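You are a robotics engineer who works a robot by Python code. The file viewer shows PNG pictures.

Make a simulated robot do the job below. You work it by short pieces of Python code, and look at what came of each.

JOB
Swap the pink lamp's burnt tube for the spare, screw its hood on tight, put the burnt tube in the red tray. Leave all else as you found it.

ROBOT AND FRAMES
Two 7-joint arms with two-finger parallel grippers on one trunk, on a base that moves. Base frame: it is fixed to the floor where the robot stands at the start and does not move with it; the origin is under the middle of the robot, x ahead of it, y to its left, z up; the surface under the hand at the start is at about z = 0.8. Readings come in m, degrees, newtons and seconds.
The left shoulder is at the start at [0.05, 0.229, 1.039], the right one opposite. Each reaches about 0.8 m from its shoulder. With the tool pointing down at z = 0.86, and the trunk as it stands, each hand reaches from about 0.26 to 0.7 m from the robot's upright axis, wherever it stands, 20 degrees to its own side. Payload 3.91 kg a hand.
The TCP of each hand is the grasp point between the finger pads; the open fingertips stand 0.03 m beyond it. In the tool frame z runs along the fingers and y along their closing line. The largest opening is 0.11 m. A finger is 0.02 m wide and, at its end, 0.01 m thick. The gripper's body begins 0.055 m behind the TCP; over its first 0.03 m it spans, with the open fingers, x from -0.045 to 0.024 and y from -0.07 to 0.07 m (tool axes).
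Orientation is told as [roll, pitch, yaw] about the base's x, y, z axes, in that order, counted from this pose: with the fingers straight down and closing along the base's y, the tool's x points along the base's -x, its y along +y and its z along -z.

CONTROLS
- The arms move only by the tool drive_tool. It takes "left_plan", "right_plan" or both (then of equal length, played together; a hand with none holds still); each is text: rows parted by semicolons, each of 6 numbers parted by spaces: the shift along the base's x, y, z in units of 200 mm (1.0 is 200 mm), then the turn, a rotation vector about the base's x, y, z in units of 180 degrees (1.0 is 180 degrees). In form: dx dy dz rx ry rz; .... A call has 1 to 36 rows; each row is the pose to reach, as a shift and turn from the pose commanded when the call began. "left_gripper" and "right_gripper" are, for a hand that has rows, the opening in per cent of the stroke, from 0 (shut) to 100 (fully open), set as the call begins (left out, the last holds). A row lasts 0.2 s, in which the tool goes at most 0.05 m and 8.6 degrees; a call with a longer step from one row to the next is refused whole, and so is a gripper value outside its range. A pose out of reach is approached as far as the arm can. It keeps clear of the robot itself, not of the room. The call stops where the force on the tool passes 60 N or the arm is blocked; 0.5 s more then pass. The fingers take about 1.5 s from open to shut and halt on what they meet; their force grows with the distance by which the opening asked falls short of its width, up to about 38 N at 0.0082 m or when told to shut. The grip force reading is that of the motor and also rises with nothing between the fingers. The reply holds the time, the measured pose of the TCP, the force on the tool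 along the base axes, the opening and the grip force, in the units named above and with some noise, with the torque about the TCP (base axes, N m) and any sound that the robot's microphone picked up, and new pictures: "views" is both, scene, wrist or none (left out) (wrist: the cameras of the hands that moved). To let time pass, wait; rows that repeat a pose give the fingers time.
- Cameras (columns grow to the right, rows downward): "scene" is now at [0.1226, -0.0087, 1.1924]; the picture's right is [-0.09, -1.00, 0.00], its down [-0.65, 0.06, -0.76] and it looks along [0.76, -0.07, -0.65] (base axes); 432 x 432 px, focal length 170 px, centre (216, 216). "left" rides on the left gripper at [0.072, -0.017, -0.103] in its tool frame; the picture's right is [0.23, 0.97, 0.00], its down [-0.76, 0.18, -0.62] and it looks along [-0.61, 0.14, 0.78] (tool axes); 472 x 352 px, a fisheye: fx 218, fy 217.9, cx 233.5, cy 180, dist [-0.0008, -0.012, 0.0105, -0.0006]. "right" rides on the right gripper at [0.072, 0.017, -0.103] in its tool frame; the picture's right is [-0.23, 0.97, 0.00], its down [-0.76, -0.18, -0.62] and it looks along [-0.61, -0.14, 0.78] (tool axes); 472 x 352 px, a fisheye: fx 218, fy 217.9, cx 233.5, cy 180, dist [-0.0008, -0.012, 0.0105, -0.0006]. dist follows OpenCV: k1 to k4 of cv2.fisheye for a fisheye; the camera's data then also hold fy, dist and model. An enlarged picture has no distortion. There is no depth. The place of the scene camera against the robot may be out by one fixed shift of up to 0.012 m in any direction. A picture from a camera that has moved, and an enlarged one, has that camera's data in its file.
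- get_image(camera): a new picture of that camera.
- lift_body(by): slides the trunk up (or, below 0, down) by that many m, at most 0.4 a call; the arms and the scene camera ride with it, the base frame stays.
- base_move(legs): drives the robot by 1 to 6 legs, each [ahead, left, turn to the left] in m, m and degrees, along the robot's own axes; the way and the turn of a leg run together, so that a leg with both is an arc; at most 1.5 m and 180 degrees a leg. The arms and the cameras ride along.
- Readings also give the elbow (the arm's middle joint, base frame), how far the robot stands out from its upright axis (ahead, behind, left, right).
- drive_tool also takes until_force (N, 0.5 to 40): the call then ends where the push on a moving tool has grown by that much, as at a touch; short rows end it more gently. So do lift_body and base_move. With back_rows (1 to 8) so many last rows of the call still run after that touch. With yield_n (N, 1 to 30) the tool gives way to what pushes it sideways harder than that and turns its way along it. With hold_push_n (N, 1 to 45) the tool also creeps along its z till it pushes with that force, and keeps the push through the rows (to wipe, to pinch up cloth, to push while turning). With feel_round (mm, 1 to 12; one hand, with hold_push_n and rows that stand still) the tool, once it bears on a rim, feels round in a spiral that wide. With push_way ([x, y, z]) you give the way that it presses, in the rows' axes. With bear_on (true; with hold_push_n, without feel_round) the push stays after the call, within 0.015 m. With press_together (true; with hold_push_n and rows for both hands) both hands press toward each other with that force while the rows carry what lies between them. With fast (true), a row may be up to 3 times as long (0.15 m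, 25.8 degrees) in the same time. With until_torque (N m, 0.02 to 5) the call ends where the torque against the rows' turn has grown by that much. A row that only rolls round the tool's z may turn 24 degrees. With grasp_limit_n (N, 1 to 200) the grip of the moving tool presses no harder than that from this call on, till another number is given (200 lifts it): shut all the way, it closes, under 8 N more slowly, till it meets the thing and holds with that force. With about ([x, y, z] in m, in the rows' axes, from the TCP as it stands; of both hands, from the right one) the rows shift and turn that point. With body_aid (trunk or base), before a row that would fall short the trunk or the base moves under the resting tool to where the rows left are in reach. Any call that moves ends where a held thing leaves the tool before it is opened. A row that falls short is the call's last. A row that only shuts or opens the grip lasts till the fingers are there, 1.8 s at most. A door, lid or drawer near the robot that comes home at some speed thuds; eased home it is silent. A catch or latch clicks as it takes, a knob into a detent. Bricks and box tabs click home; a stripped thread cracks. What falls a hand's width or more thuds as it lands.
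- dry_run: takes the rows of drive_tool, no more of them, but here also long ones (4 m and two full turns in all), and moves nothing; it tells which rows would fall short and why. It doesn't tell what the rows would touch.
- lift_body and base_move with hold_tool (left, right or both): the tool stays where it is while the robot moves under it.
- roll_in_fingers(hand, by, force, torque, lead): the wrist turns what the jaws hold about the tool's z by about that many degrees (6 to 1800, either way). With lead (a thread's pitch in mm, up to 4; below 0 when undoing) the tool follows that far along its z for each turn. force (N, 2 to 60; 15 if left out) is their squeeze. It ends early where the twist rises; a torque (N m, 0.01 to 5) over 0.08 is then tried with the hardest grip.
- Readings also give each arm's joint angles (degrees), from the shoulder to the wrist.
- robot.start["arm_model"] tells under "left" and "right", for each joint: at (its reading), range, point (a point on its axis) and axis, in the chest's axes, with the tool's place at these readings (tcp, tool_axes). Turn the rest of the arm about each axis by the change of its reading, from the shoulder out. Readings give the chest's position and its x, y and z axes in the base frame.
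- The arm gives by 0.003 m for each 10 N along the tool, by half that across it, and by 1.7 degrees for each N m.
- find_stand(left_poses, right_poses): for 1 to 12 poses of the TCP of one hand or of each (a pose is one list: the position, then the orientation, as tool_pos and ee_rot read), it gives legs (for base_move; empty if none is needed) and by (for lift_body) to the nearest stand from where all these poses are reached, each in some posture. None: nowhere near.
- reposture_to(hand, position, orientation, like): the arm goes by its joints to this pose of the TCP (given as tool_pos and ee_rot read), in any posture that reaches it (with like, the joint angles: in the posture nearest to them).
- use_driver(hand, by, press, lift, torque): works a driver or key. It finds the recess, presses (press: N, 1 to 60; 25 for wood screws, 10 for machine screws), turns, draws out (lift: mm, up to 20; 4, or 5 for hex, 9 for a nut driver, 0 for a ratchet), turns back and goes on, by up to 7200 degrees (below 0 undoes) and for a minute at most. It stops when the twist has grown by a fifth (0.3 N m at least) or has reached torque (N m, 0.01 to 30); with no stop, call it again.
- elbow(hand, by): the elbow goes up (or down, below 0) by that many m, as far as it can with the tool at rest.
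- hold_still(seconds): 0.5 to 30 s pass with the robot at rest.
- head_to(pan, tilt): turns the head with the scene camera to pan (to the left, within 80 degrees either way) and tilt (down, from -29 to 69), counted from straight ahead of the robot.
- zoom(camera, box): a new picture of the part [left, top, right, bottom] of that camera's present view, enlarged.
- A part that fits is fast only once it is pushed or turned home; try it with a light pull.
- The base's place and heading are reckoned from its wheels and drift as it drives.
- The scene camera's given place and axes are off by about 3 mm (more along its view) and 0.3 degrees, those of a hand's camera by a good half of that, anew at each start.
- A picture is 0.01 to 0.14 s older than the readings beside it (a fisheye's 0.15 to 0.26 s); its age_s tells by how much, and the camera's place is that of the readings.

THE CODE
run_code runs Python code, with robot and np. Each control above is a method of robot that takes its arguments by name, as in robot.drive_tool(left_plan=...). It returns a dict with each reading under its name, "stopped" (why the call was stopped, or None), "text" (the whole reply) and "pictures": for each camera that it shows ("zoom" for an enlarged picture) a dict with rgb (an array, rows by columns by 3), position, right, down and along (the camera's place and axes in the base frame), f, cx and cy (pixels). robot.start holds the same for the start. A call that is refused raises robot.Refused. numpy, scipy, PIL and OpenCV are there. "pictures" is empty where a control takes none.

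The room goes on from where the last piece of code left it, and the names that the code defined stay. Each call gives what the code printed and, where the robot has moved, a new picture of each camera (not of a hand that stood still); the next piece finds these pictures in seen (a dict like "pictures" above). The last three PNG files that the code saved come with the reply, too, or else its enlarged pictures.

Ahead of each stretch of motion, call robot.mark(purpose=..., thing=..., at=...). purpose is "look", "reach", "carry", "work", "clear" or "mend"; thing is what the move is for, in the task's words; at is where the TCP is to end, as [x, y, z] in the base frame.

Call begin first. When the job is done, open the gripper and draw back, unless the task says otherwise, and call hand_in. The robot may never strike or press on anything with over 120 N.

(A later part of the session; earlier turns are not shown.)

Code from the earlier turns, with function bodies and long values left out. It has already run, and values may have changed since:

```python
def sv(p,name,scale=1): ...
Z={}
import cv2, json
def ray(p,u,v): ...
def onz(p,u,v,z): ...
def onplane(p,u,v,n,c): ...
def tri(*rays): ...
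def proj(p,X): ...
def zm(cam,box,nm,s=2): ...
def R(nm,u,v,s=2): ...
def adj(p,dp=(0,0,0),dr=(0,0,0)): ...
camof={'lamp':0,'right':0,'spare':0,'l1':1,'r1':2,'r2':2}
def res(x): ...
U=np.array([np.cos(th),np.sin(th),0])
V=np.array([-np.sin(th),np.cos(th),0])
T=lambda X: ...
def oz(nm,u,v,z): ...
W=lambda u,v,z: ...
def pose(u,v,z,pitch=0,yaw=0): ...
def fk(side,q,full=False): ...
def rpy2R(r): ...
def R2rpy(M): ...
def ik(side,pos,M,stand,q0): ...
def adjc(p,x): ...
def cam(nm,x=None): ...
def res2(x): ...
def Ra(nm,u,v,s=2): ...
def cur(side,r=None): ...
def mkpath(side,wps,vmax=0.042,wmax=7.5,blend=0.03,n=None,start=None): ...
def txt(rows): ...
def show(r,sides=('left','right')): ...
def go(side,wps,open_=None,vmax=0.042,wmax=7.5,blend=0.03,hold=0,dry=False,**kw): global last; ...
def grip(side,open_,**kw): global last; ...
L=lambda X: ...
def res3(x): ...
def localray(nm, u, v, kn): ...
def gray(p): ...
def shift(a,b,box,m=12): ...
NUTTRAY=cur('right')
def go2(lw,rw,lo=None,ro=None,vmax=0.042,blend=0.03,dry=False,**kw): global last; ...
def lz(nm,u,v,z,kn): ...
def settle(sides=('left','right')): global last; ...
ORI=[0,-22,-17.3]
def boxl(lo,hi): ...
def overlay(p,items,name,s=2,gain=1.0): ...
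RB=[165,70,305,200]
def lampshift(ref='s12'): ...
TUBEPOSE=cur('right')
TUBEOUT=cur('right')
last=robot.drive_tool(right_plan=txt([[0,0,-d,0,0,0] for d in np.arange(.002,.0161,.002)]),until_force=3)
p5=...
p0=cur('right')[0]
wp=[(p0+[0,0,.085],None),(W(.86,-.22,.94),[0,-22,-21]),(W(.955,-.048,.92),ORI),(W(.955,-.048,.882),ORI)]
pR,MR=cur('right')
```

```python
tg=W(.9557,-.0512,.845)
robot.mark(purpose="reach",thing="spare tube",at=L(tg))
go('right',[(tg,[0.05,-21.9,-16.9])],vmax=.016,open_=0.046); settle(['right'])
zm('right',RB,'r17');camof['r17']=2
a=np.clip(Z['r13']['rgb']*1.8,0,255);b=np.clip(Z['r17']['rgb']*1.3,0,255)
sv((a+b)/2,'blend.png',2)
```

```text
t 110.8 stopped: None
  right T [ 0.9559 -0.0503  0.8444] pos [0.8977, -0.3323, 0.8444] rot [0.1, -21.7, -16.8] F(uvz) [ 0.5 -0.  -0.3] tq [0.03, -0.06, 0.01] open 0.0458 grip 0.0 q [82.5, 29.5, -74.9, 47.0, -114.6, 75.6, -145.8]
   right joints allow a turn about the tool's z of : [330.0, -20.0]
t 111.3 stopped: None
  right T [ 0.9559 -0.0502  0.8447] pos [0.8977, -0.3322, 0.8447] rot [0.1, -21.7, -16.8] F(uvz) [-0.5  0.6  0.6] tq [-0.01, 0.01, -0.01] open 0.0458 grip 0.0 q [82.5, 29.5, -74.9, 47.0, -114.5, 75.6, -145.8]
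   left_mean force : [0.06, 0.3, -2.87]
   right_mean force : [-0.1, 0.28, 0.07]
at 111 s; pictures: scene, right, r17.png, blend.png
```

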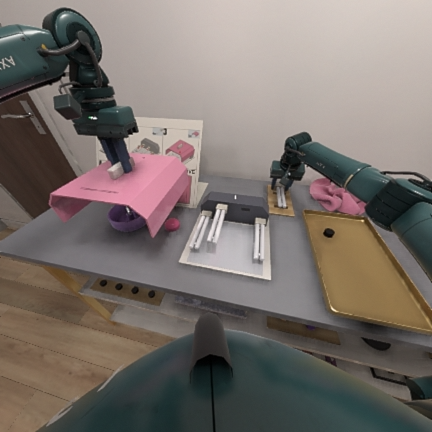

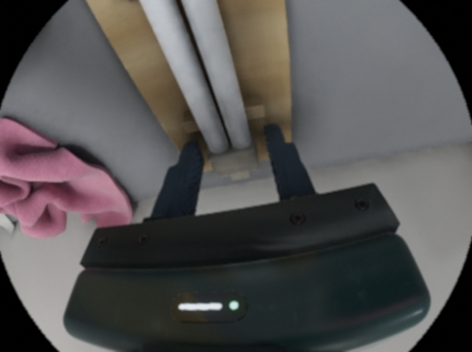

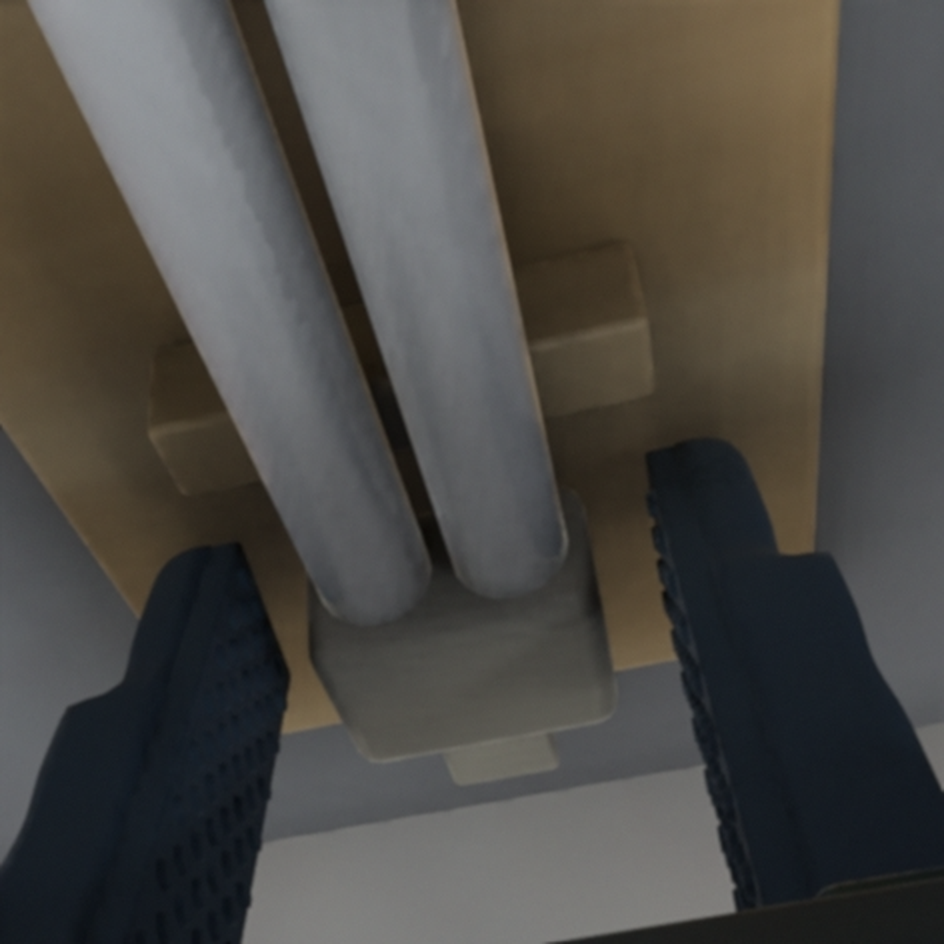

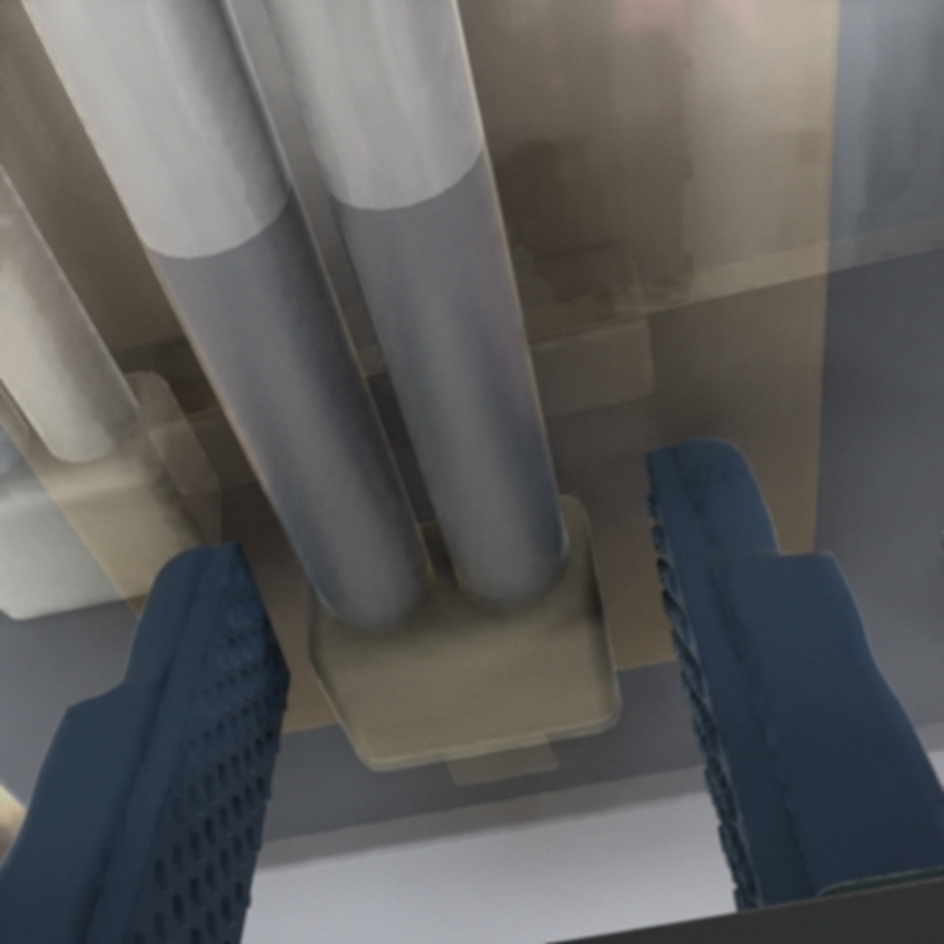

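```python
grip('right',0)
p0=cur('right')[0]; O2=[0,-21.8,-17.0]
robot.mark(purpose="carry",thing="spare tube",at=L(W(.687,.0774,.889)))
wp=[(p0+[0,0,.05],None),(W(.84,-.035,.95),O2),(W(.676,.0774,.955),O2),(W(.676,.0774,.889),O2),(W(.686,.0774,.889),O2)]
go('right',wp,dry=True)
if last['right_opening']>0.028:
    rows=mkpath('right',wp[:3]+[(W(.676,.0774,.893),O2)],blend=.025)
    ex=[np.r_[W(u,.0774,z)-p0,rows[-1,3:]] for u,z in[(.679,.8895),(.683,.889),(.686,.889)]]
    last=robot.drive_tool(right_plan=txt(np.r_[rows,ex])); show(last,['right']); settle(['right'])
    zm('left',[30,100,80,150],'l16');zm('right',RB,'r18');zm('scene',[215,195,275,255],'s18');camof.update(l16=1,r18=2,s18=0)
    sv(np.clip(Z['r18']['rgb']*1.6,0,255),'r18.png',2)
```

```text
t 112.4 stopped: None
  right T [ 0.9571 -0.0513  0.8454] pos [0.8985, -0.3336, 0.8454] rot [0.1, -21.7, -16.8] F(uvz) [ 0.1 -0.2 -0.1] tq [0.02, -0.03, -0.03] open 0.0307 grip 38.4 q [82.6, 29.4, -74.9, 46.8, -114.5, 75.7, -145.9]
   left_mean force : [-0.26, -0.08, -2.85]
   right_mean force : [0.28, -0.26, -0.03]
   right joints allow a turn about the tool's z of : [330.0, -20.0]
12 every row is in reach
t 115.7 stopped: None
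  right T [0.6853 0.0772 0.8901] pos [0.6773, -0.1301, 0.8901] rot [0.0, -22.0, -16.6] F(uvz) [ 0.3  1.4 -0.4] tq [0.03, -0.06, 0.01] open 0.0307 grip 38.4 q [92.0, 34.0, -87.0, 111.8, -108.9, 94.8, -86.7]
   right joints allow a turn about the tool's z of : [270.0, -90.0]
t 116.2 stopped: None
  right T [0.6852 0.0771 0.8901] pos [0.6771, -0.1301, 0.8901] rot [0.0, -22.0, -16.6] F(uvz) [-0.1  0.5 -1.1] tq [0.0, -0.04, -0.02] open 0.0307 grip 38.0 q [92.0, 34.0, -87.0, 111.9, -108.9, 94.9, -86.6]
   left_mean force : [0.02, -0.29, -3.28]
   right_mean force : [-0.23, -0.07, -0.61]
at 116 s; pictures: scene, right, l16.png, s18.png, r18.png
```

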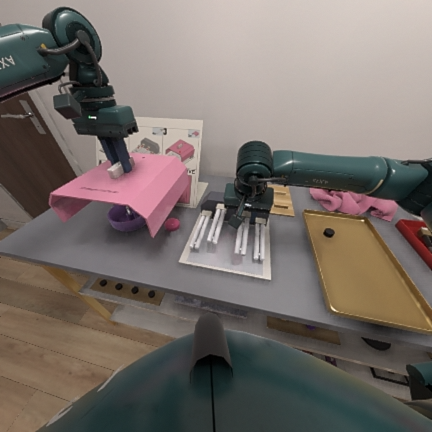

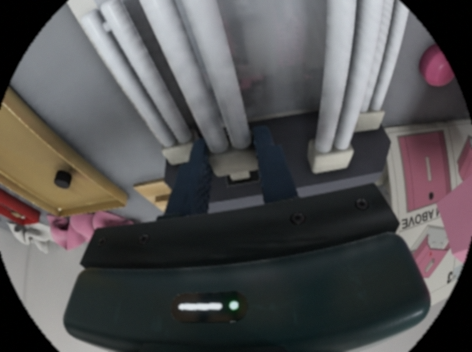

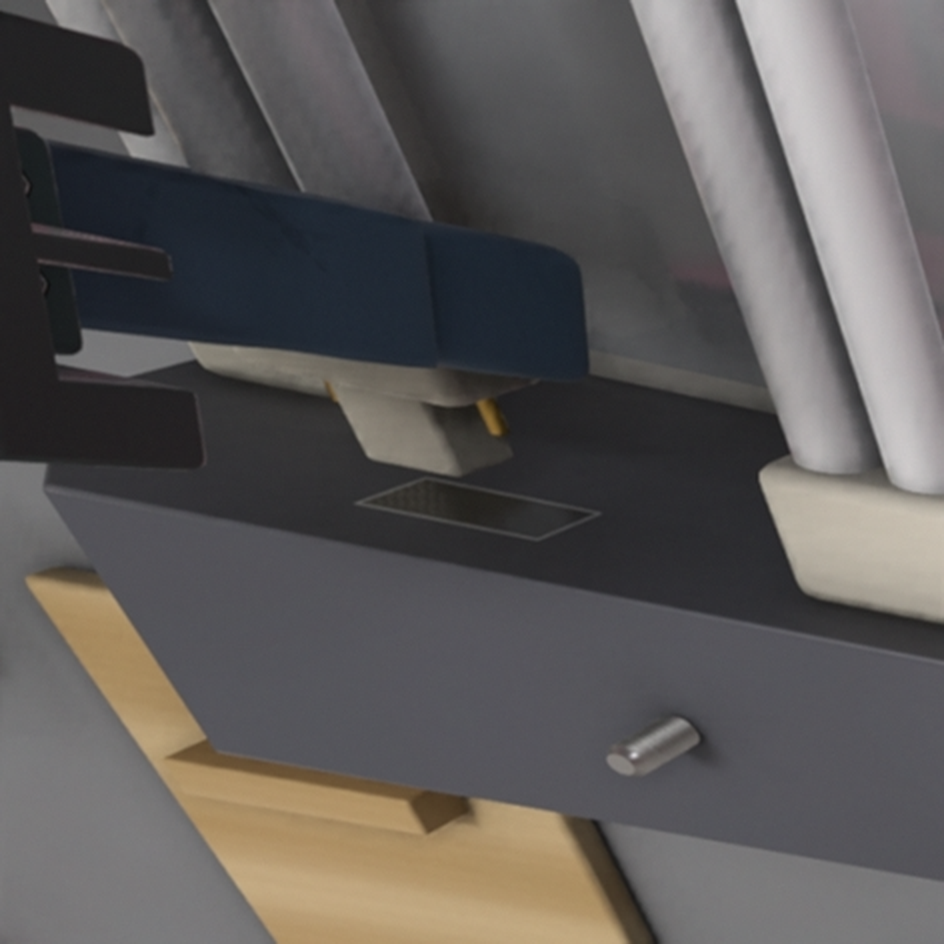

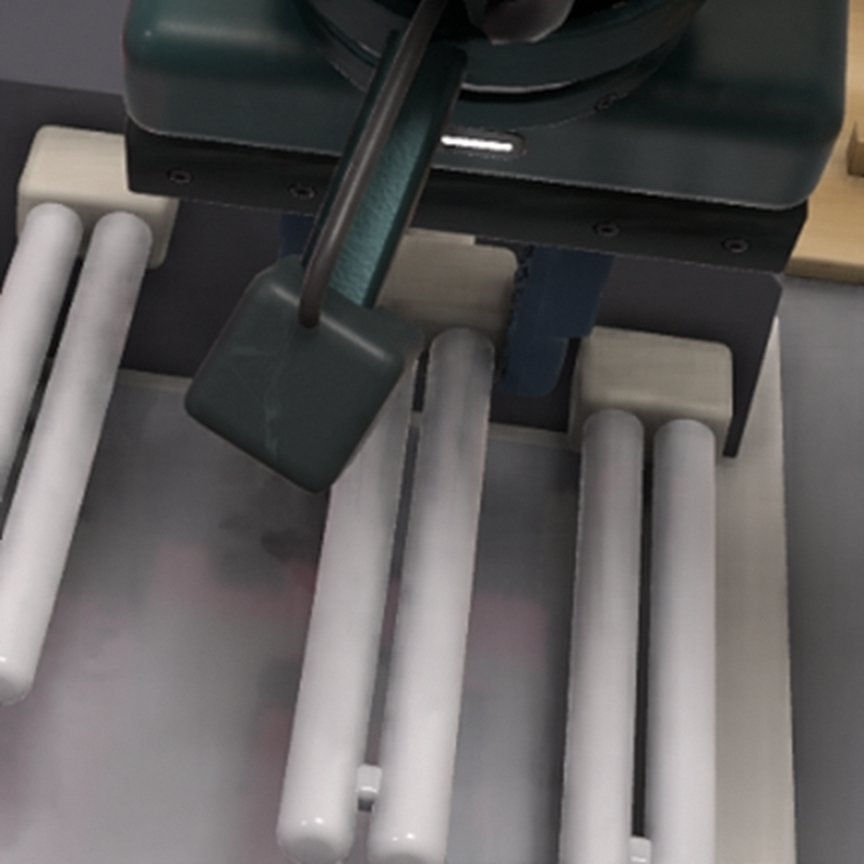

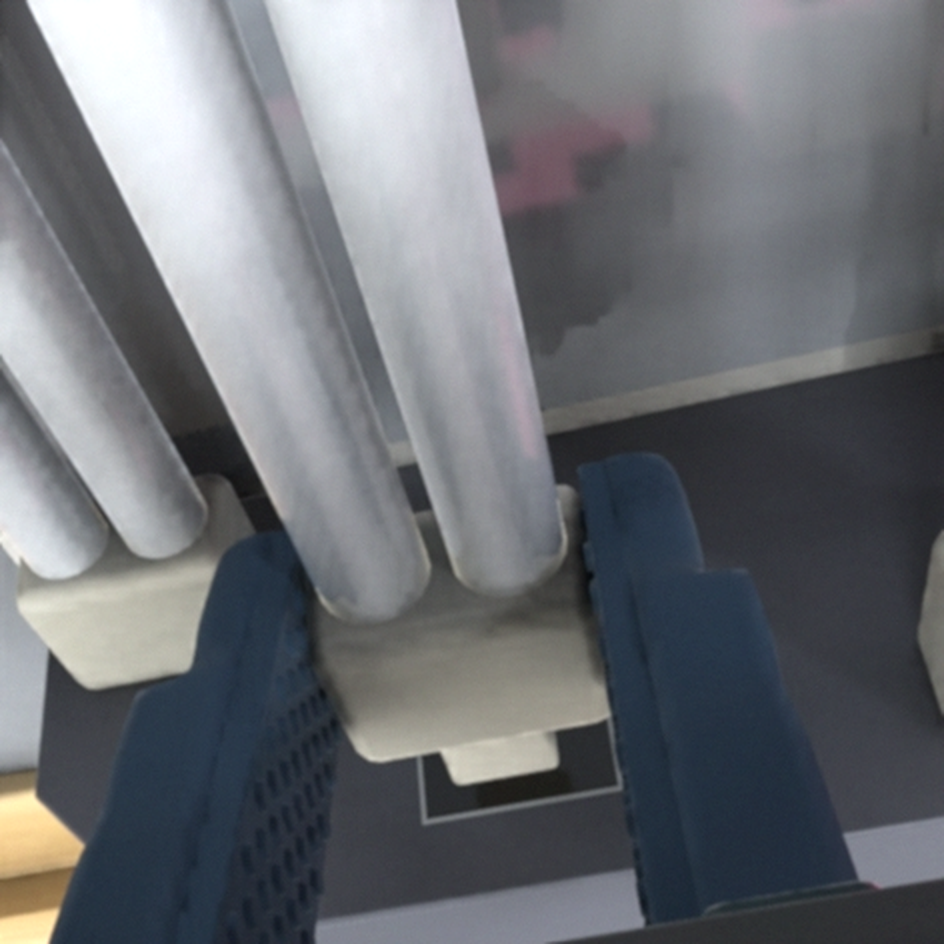

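```python
def t2(*l):
    x,e=tri(*[Ra(*a) for a in l]); return T(x),np.round(np.array(e)*1000,1)
k1=t2(('r18',455,785),('l16',368,456));k2=t2(('r18',559,768),('l16',459,476))
s1=t2(('r18',425,823),('l16',358,502));s2=t2(('r18',622,788),('l16',539,539))
print(k1,k2,s1,s2,sep='\n')
def onu(nm,u,v,c):
    o,d=Ra(nm,u,v); return T(o+d*(c-o@U)/(d@U))
def onv(nm,u,v,c):
    o,d=Ra(nm,u,v); return T(o+d*(c-o@V)/(d@V))
print('key side',onv('l16',459,476,k2[0][1]),onv('l16',514,456,k2[0][1]))
print('sock side',onv('l16',539,539,s2[0][1]),onv('l16',599,513,s2[0][1]))
print('burnt out:',t2(('r_out',458,793),('l_out',389,444)),t2(('r_out',562,776),('l_out',478,464)),t2(('r_out',420,853),('l_out',358,502)),t2(('r_out',618,819),('l_out',539,539)),sep='\n')
print(T(TUBEPOSE[0]-TUBEOUT[0]))
```

```text
(array([0.7231, 0.0692, 0.8735]), array([0.2, 0.2]))
(array([0.723 , 0.0831, 0.8739]), array([0.3, 0.3]))
(array([0.7327, 0.0629, 0.873 ]), array([0.1, 0.1]))
(array([0.7327, 0.0907, 0.8732]), array([0.2, 0.2]))
key side [0.723  0.0831 0.8743] [0.723  0.0831 0.8638]
sock side [0.7327 0.0907 0.8735] [0.7325 0.0907 0.861 ]
burnt out:
(array([0.7213, 0.0711, 0.8713]), array([0., 0.]))
(array([0.7213, 0.0849, 0.8718]), array([0.2, 0.2]))
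(array([0.7326, 0.063 , 0.8733]), array([0., 0.]))
(array([0.7326, 0.0909, 0.8735]), array([0.1, 0.1]))
[ 0.0245 -0.0014  0.0033]
at 116 s; pictures: none, as the robot has not moved
```

```python
def lineoff(nm,uvs,off):
    # plane through the camera and a silhouette line; signed height of that plane at v=const
    out=[]
    for uv in uvs:
        out.append(onv(nm,*uv,off))
    return np.array(out)
print('left seated',lineoff('l14',[(368,52),(510,365)],.085))
print('left out',lineoff('l_out',[(357,0),(447,203)],.085))
print('left now',lineoff('l16',[(334,0),(431,218)],.085))
def prof(nm,u,z=.868,vs=np.arange(.055,.10,.0001)):
    p=cam(nm); g=gray(p); q=np.array([proj(p,W(u,v,z)) for v in vs]).astype(np.float32)
    return vs,cv2.remap(g,q[:,:1]-.5,q[:,1:]-.5,cv2.INTER_CUBIC)[:,0]
print('scene seated',[T(oz('s13',*uv,.868)) for uv in[(205,825),(375,840),(408,510)]], 'ref',T(oz('s13',674,470,.84)))
print('scene now',[T(oz('s18',*uv,.869)) for uv in[(278,828),(447,845),(492,360)]],'ref',T(oz('s18',732,392,.84)))
for nm in('l14','l_out','l16'): print(Z[nm]['position'],Z[nm]['along'],onv(nm,622,763,.1137))
```

```text
left seated [[0.6614 0.085  0.8599]
 [0.7082 0.085  0.8594]]
left out [[0.6547 0.085  0.858 ]
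 [0.6829 0.085  0.8579]]
left now [[0.6544 0.085  0.8614]
 [0.6845 0.085  0.8616]]
scene seated [array([0.5829, 0.0903, 0.868 ]), array([0.5856, 0.0635, 0.868 ]), array([0.6628, 0.0639, 0.868 ])] ref [0.7154 0.0117 0.84  ]
scene now [array([0.5596, 0.0897, 0.869 ]), array([0.562 , 0.0624, 0.869 ]), array([0.6818, 0.0634, 0.869 ])] ref [0.7151 0.0115 0.84  ]
[0.6481 0.1765 1.1425] [ 0.6213 -0.0468 -0.7822] [0.7579 0.1137 0.8996]
[0.6481 0.1765 1.1425] [ 0.6213 -0.0468 -0.7822] [0.7579 0.1137 0.8995]
[0.6481 0.1765 1.1425] [ 0.6213 -0.0467 -0.7822] [0.7579 0.1137 0.8995]
at 116 s; pictures: none, as the robot has not moved
```

```python
robot.mark(purpose="work",thing="spare tube",at=L(W(.709,.0776,.889)))
last=robot.drive_tool(right_plan=txt([np.r_[W(*d),0,0,0] for d in[(.002,.0003,-.0007),(.0045,.0005,-.0013),(.006,.0005,-.0013)]]),until_force=4); settle(['right'])
zm('left',[30,100,80,150],'l17');zm('right',RB,'r19');zm('scene',[215,195,275,255],'s19');camof.update(l17=1,r19=2,s19=0)
sv(np.clip(Z['r19']['rgb']*1.6,0,255),'r19.png',2)
```

```text
t 117.7 stopped: None
  right T [0.6898 0.0777 0.8881] pos [0.6817, -0.1309, 0.8881] rot [0.0, -22.0, -16.6] F(uvz) [ 0.3  0.5 -0.3] tq [0.01, -0.01, 0.05] open 0.0307 grip 38.1 q [91.9, 33.8, -87.1, 110.7, -109.2, 94.4, -87.6]
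   left_mean force : [0.05, 0.15, -2.64]
   right_mean force : [0.33, 0.23, -0.43]
at 118 s; pictures: scene, right, l17.png, s19.png, r19.png
```

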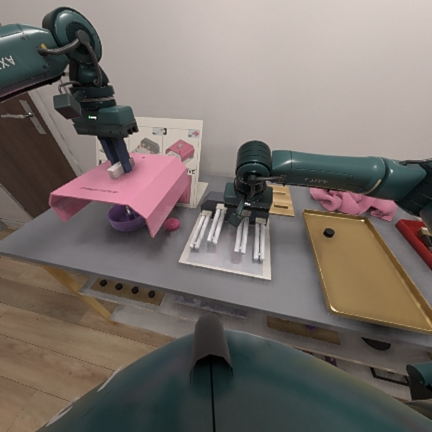

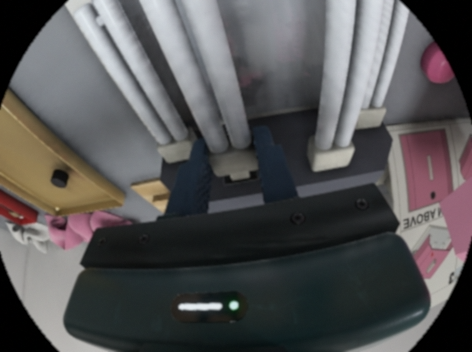

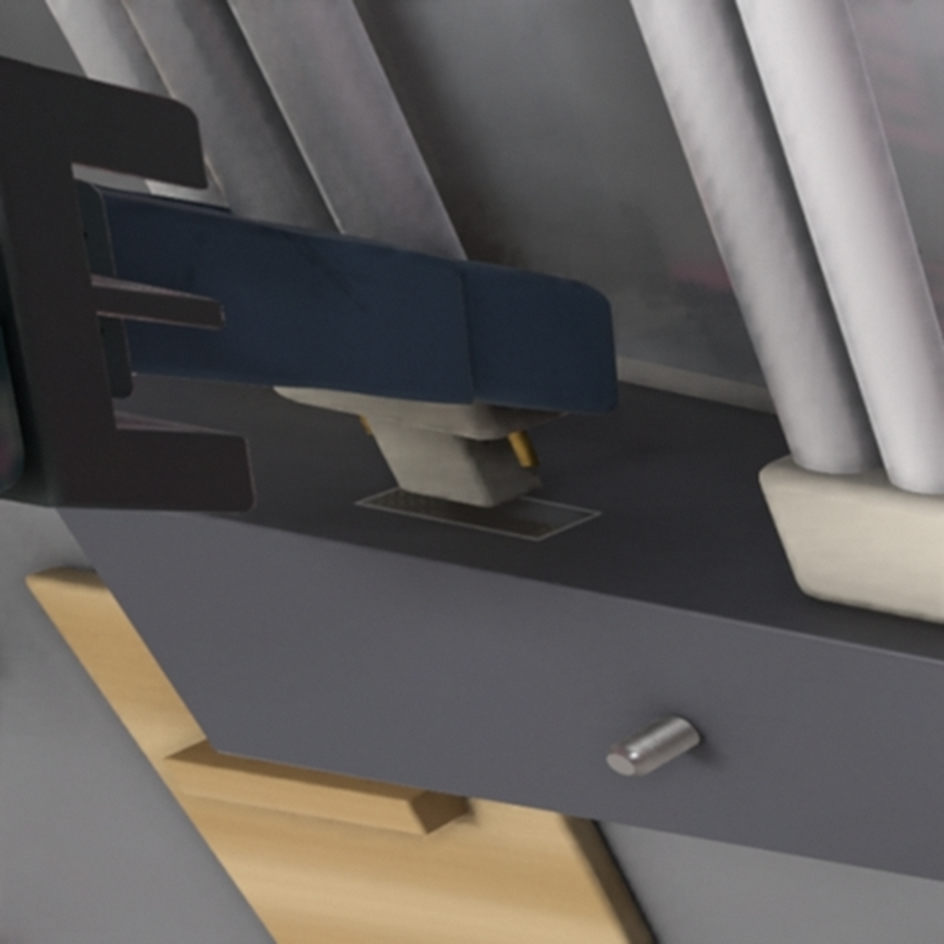

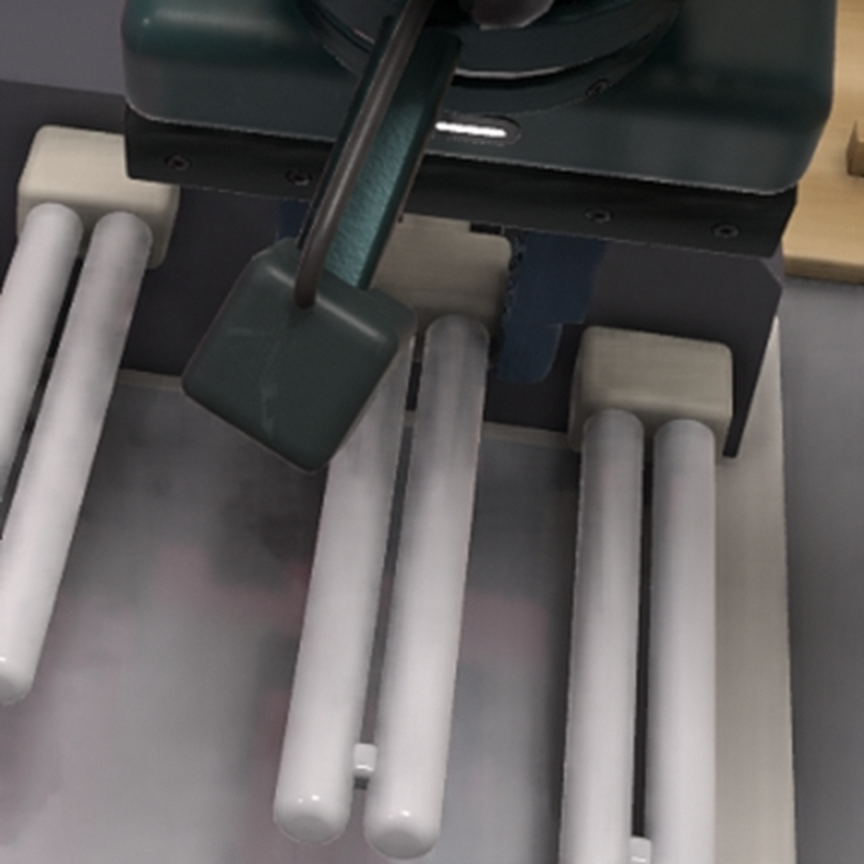

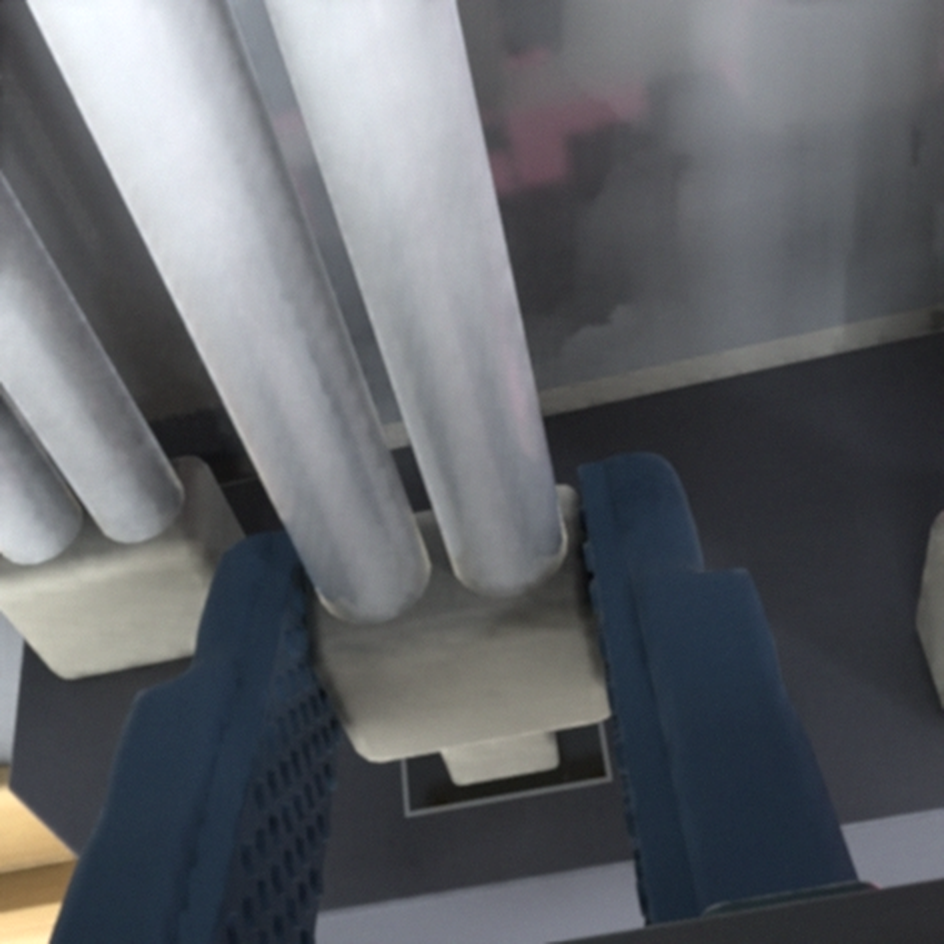

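```python
k1=t2(('r19',455,785),('l17',402,487));k2=t2(('r19',559,768),('l17',492,507))
s1=t2(('r19',408,816),('l17',358,502));s2=t2(('r19',610,779),('l17',539,539))
print(k1,k2,s1,s2,sep='\n'); print('key-sock',(k1[0]+k2[0]-s1[0]-s2[0])/2)
print('left now',lineoff('l17',[(352,0),(468,260)],.085))
print('scene now',[T(oz('s19',*uv,.868)) for uv in[(274,805),(441,822),(488,350)]])
```

```text
(array([0.7287, 0.0703, 0.8722]), array([0.2, 0.2]))
(array([0.7289, 0.0841, 0.8725]), array([0.1, 0.1]))
(array([0.7327, 0.0629, 0.8734]), array([0.2, 0.2]))
(array([0.7329, 0.0903, 0.8732]), array([0.1, 0.1]))
key-sock [-0.004   0.0006 -0.0009]
left now [[0.6546 0.085  0.8587]
 [0.6915 0.085  0.8586]]
scene now [array([0.5648, 0.091 , 0.868 ]), array([0.5672, 0.0637, 0.868 ]), array([0.6858, 0.0644, 0.868 ])]
at 118 s; pictures: none, as the robot has not moved
```

```python
last=robot.drive_tool(right_plan=txt([np.r_[W(d,-.0003*min(1,d/.004),0),0,0,0] for d in(.002,.004,.006,.008,.010,.012)]),until_force=5); show(last,['right'])
lampshift(); zm('left',[30,100,80,150],'l18')
```

```text
t 119.3 stopped: None
  right T [0.7035 0.0775 0.8886] pos [0.6947, -0.1352, 0.8886] rot [0.1, -22.0, -16.7] F(uvz) [-0.1  0.8 -0.1] tq [-0.02, -0.03, 0.0] open 0.0307 grip 38.2 q [91.8, 33.9, -87.1, 108.4, -109.4, 93.5, -89.7]
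   right joints allow a turn about the tool's z of : [270.0, -80.0]
lamp corners moved mm (u,v): [0.7 0.4] [ 0.8 -0.2] match 1.0 0.99 card px [-0.29 -2.26  0.99]
at 119 s; pictures: scene, right, s_now.png, l18.png
```

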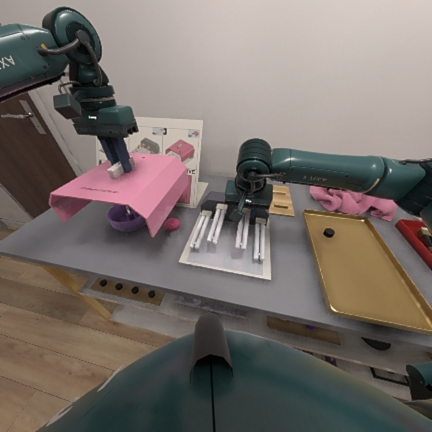

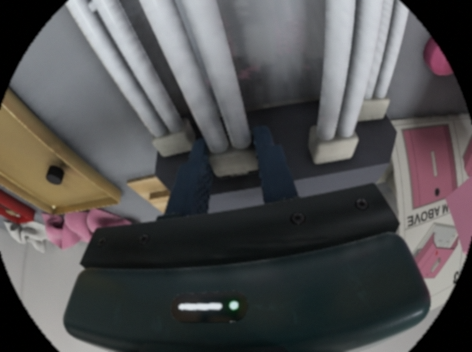

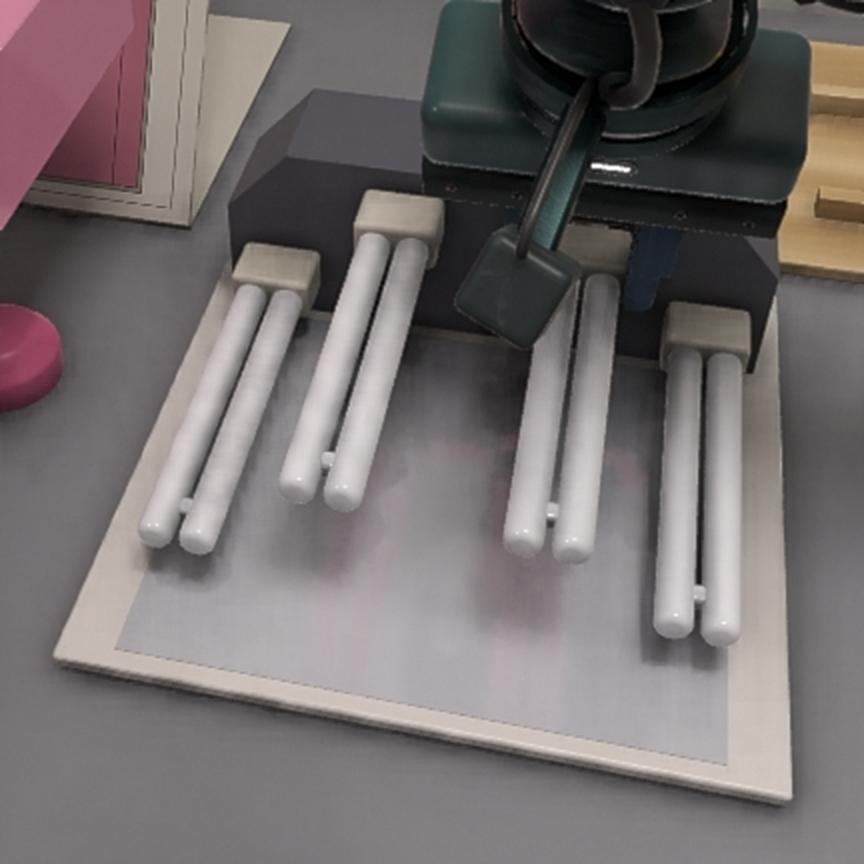

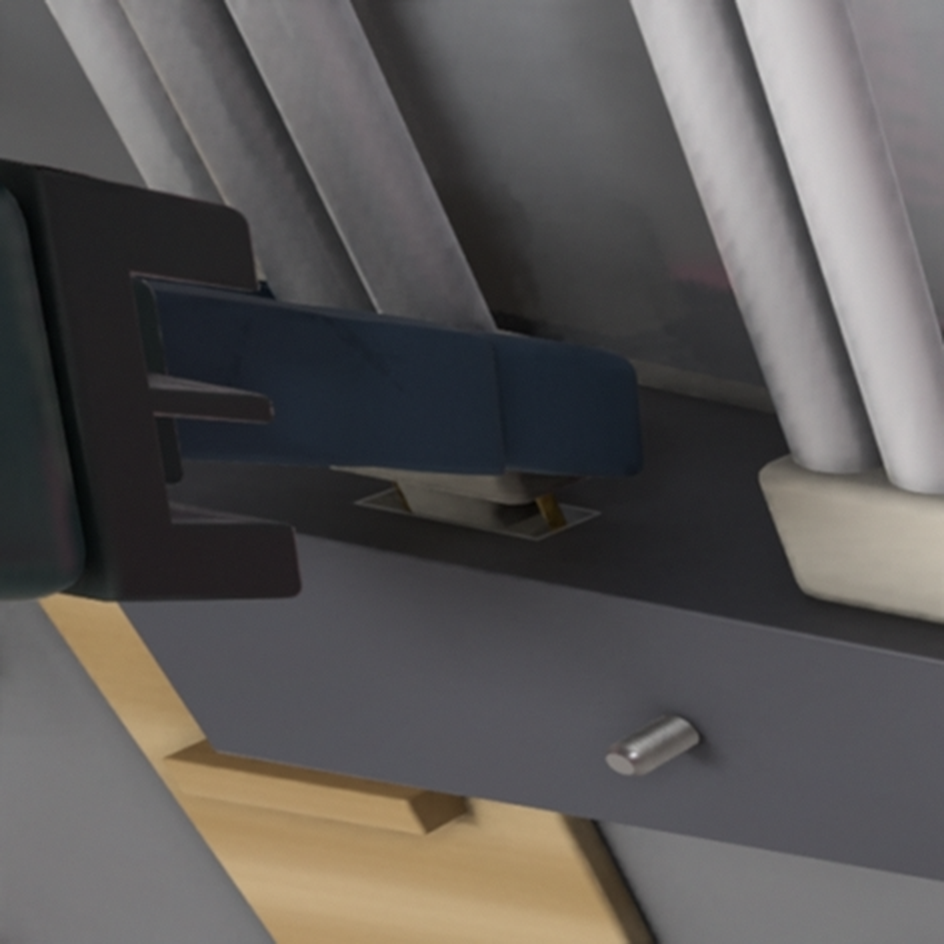

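```python
last=robot.drive_tool(right_plan=txt([np.r_[W(d,0,0),0,0,0] for d in(.0015,.003,.0045,.0055,.0065,.0075,.0085)]),until_force=18); show(last,['right'])
settle(['right'])
lampshift(); zm('left',[30,100,80,150],'l19'); print('stud in left cam',shift(Z['l14'],Z['l19'],[595,700,715,790]))
```

```text
t 120.9 stopped: None
  right T [0.7086 0.0763 0.8885] pos [0.6992, -0.1379, 0.8885] rot [-0.3, -21.6, -16.8] F(uvz) [-8.1 -3.4 -2.6] tq [0.01, 0.07, -0.03] open 0.0307 grip 37.9 q [91.8, 33.6, -87.2, 106.7, -109.0, 93.4, -91.0]
   right joints allow a turn about the tool's z of : [270.0, -80.0]
   heard : snap
t 121.4 stopped: None
  right T [0.7087 0.0763 0.8885] pos [0.6993, -0.1379, 0.8885] rot [-0.3, -21.6, -16.8] F(uvz) [-7.8 -4.2 -1.6] tq [-0.02, -0.01, -0.07] open 0.0307 grip 37.8 q [91.8, 33.6, -87.2, 106.7, -109.0, 93.4, -91.0]
   left_mean force : [-0.01, -0.17, -2.79]
   right_mean force : [-8.79, -0.87, -2.18]
lamp corners moved mm (u,v): [0.9 0.4] [ 1.  -0.1] match 0.99 0.99 card px [-0.44 -2.09  0.98]
stud in left cam [4.3271 1.5919 0.984 ]
at 121 s; pictures: scene, right, s_now.png, l19.png
```

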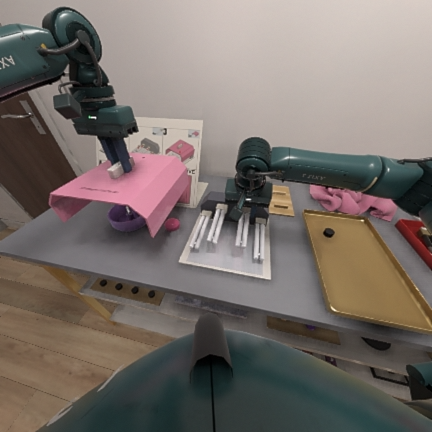

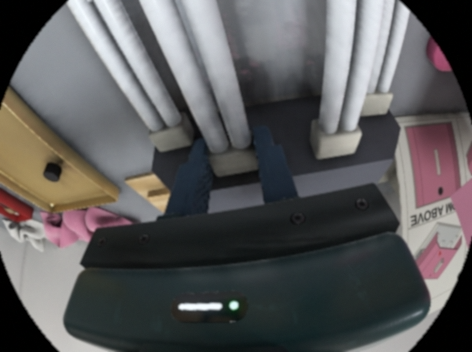

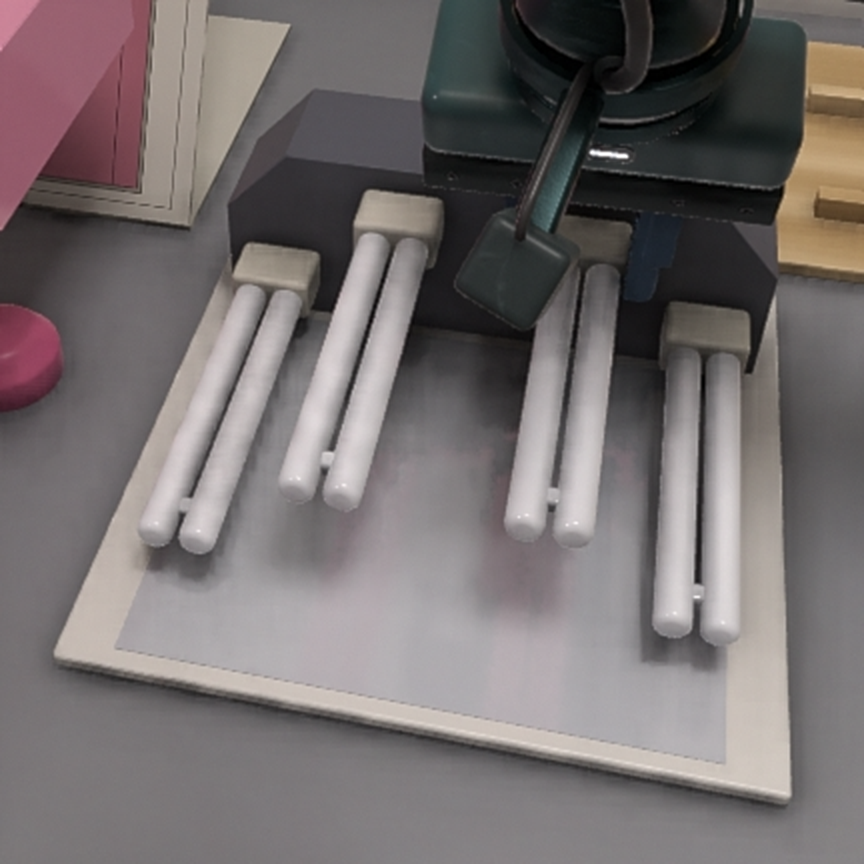

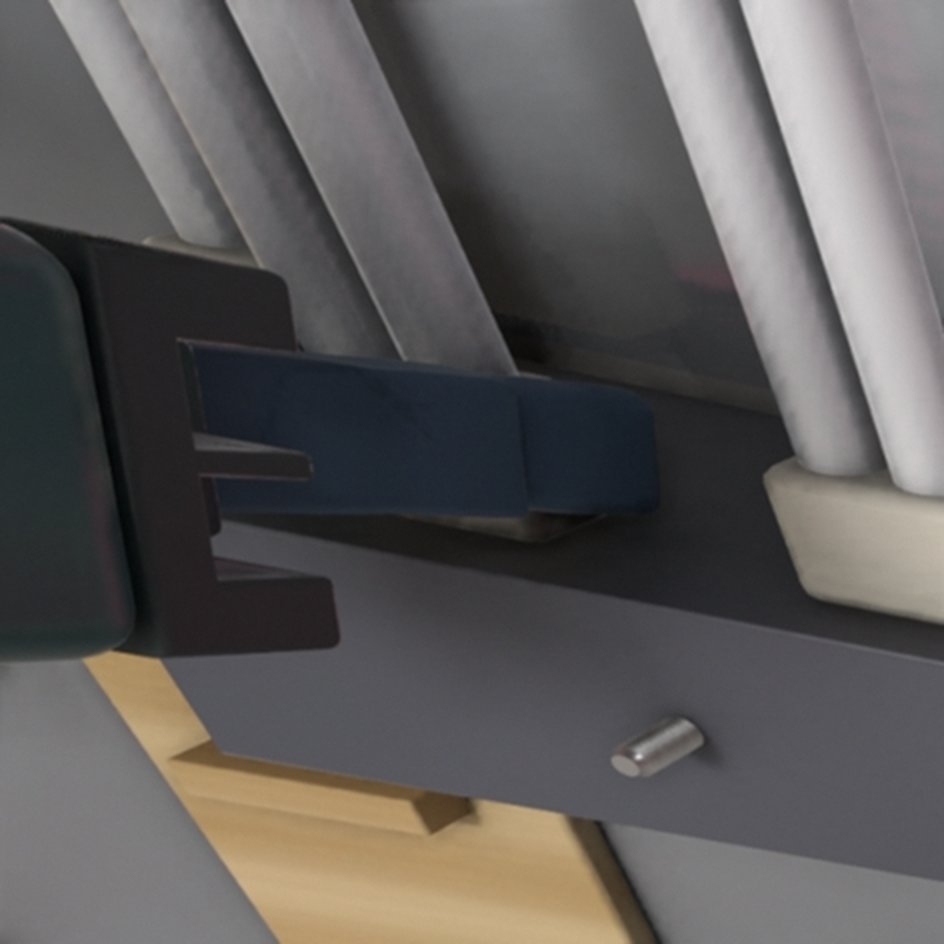

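```python
last=robot.drive_tool(right_plan=txt([np.r_[W(-d,0,0),0,0,0] for d in(.001,.002,.0028,.0028,.0028)])); show(last,['right'])
```

```text
t 122.5 stopped: None
  right T [0.7086 0.0763 0.8884] pos [0.6992, -0.1379, 0.8884] rot [-0.3, -21.7, -16.9] F(uvz) [-0.7 -2.8 -0.4] tq [-0.01, 0.11, -0.02] open 0.0307 grip 37.7 q [91.8, 33.6, -87.2, 106.9, -109.2, 93.5, -90.8]
   left_mean force : [0.23, 0.16, -2.89]
   right_mean force : [-1.5, -2.97, -0.01]
   right joints allow a turn about the tool's z of : [270.0, -80.0]
at 123 s; pictures: scene
```

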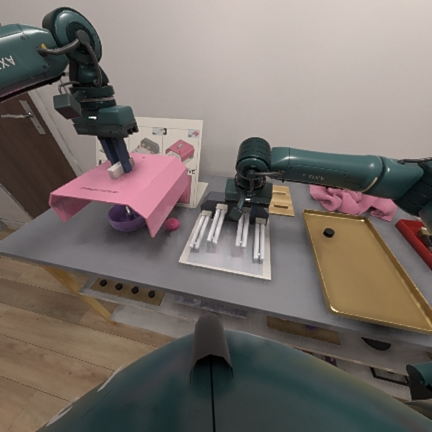

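```python
last=robot.drive_tool(right_plan=txt([np.r_[W(-d,-d*.3,0),0,0,0] for d in(.0008,.0015,.0015,.0015)])); show(last,['right'])
```

```text
t 123.4 stopped: None
  right T [0.7086 0.0763 0.8884] pos [0.6992, -0.1379, 0.8884] rot [-0.3, -21.7, -16.9] F(uvz) [5.1 0.3 0.5] tq [0.01, 0.19, 0.06] open 0.0307 grip 37.8 q [91.8, 33.7, -87.1, 107.1, -109.2, 93.5, -90.8]
   left_mean force : [-0.27, -0.3, -2.83]
   right_mean force : [4.68, -1.26, -0.33]
   right joints allow a turn about the tool's z of : [270.0, -80.0]
at 123 s; pictures: scene
```

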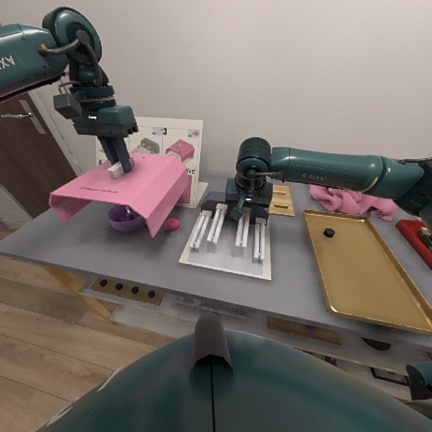

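```python
robot.mark(purpose="clear",thing="spare tube",at=L(W(.707,.076,.95)))
grip('right',0.048)
p0=cur('right')[0]
robot.mark(purpose="reach",thing="hood nut",at=L(NUTTRAY[0]))
go('right',[(p0+W(-.003,0,.07),None),(W(.725,-.07,.955),[0,-10,-18.5]),(W(.741,-.186,.915),[0,0,-19.4])],blend=.025)
settle(['right'])
lampshift(); zm('scene',[222,192,278,248],'s20'); zm('left',[30,100,80,150],'l20'); camof.update(s20=0,l20=1)
print('stud',shift(Z['l_sock'],Z['l20'],[595,700,715,790]),'board',shift(Z['l_sock'],Z['l20'],[10,555,100,640]))
print('stud',shift(Z['s_sock'],Z['s20'],[180,30,245,120]),'board',shift(Z['s_sock'],Z['s20'],[740,300,850,380]))
```

```text
t 124.4 stopped: None
  right T [0.7072 0.078  0.8888] pos [0.6984, -0.1358, 0.8888] rot [-0.3, -21.7, -16.8] F(uvz) [-0.3  0.2 -0.4] tq [0.01, 0.04, 0.01] open 0.0477 grip 0.0 q [91.8, 33.7, -87.1, 107.1, -109.2, 93.5, -90.7]
   left_mean force : [-0.08, 0.04, -3.01]
   right_mean force : [-0.58, -0.23, -0.02]
   right joints allow a turn about the tool's z of : [270.0, -80.0]
t 126.8 stopped: None
  right T [ 0.7419 -0.1857  0.9137] pos [0.6531, -0.3979, 0.9137] rot [0.4, 0.0, -19.4] F(uvz) [-0.8  0.4  1. ] tq [0.03, 0.01, -0.03] open 0.0477 grip 0.0 q [90.3, 69.6, -78.2, 98.7, -87.9, 101.5, -131.1]
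   right joints allow a turn about the tool's z of : [300.0, -40.0]
t 127.3 stopped: None
  right T [ 0.7418 -0.1854  0.9138] pos [0.6531, -0.3976, 0.9138] rot [0.3, -0.1, -19.6] F(uvz) [-0.4 -0.7 -0.1] tq [0.01, -0.01, -0.01] open 0.0477 grip 0.0 q [90.3, 69.5, -78.2, 98.7, -88.0, 101.6, -131.0]
   left_mean force : [-0.18, 0.16, -3.02]
   right_mean force : [-0.07, 0.06, -0.34]
lamp corners moved mm (u,v): [0.7 0.4] [ 0.8 -0.2] match 1.0 1.0 card px [-0.33 -2.3   0.98]
stud [0.3368 0.1874 0.9949] board [0.0882 0.0976 0.9972]
stud [ 0.2158 -3.5832  0.992 ] board [ 7.3936 -1.8426  0.9969]
at 127 s; pictures: scene, right, s_now.png, s20.png, l20.png
```

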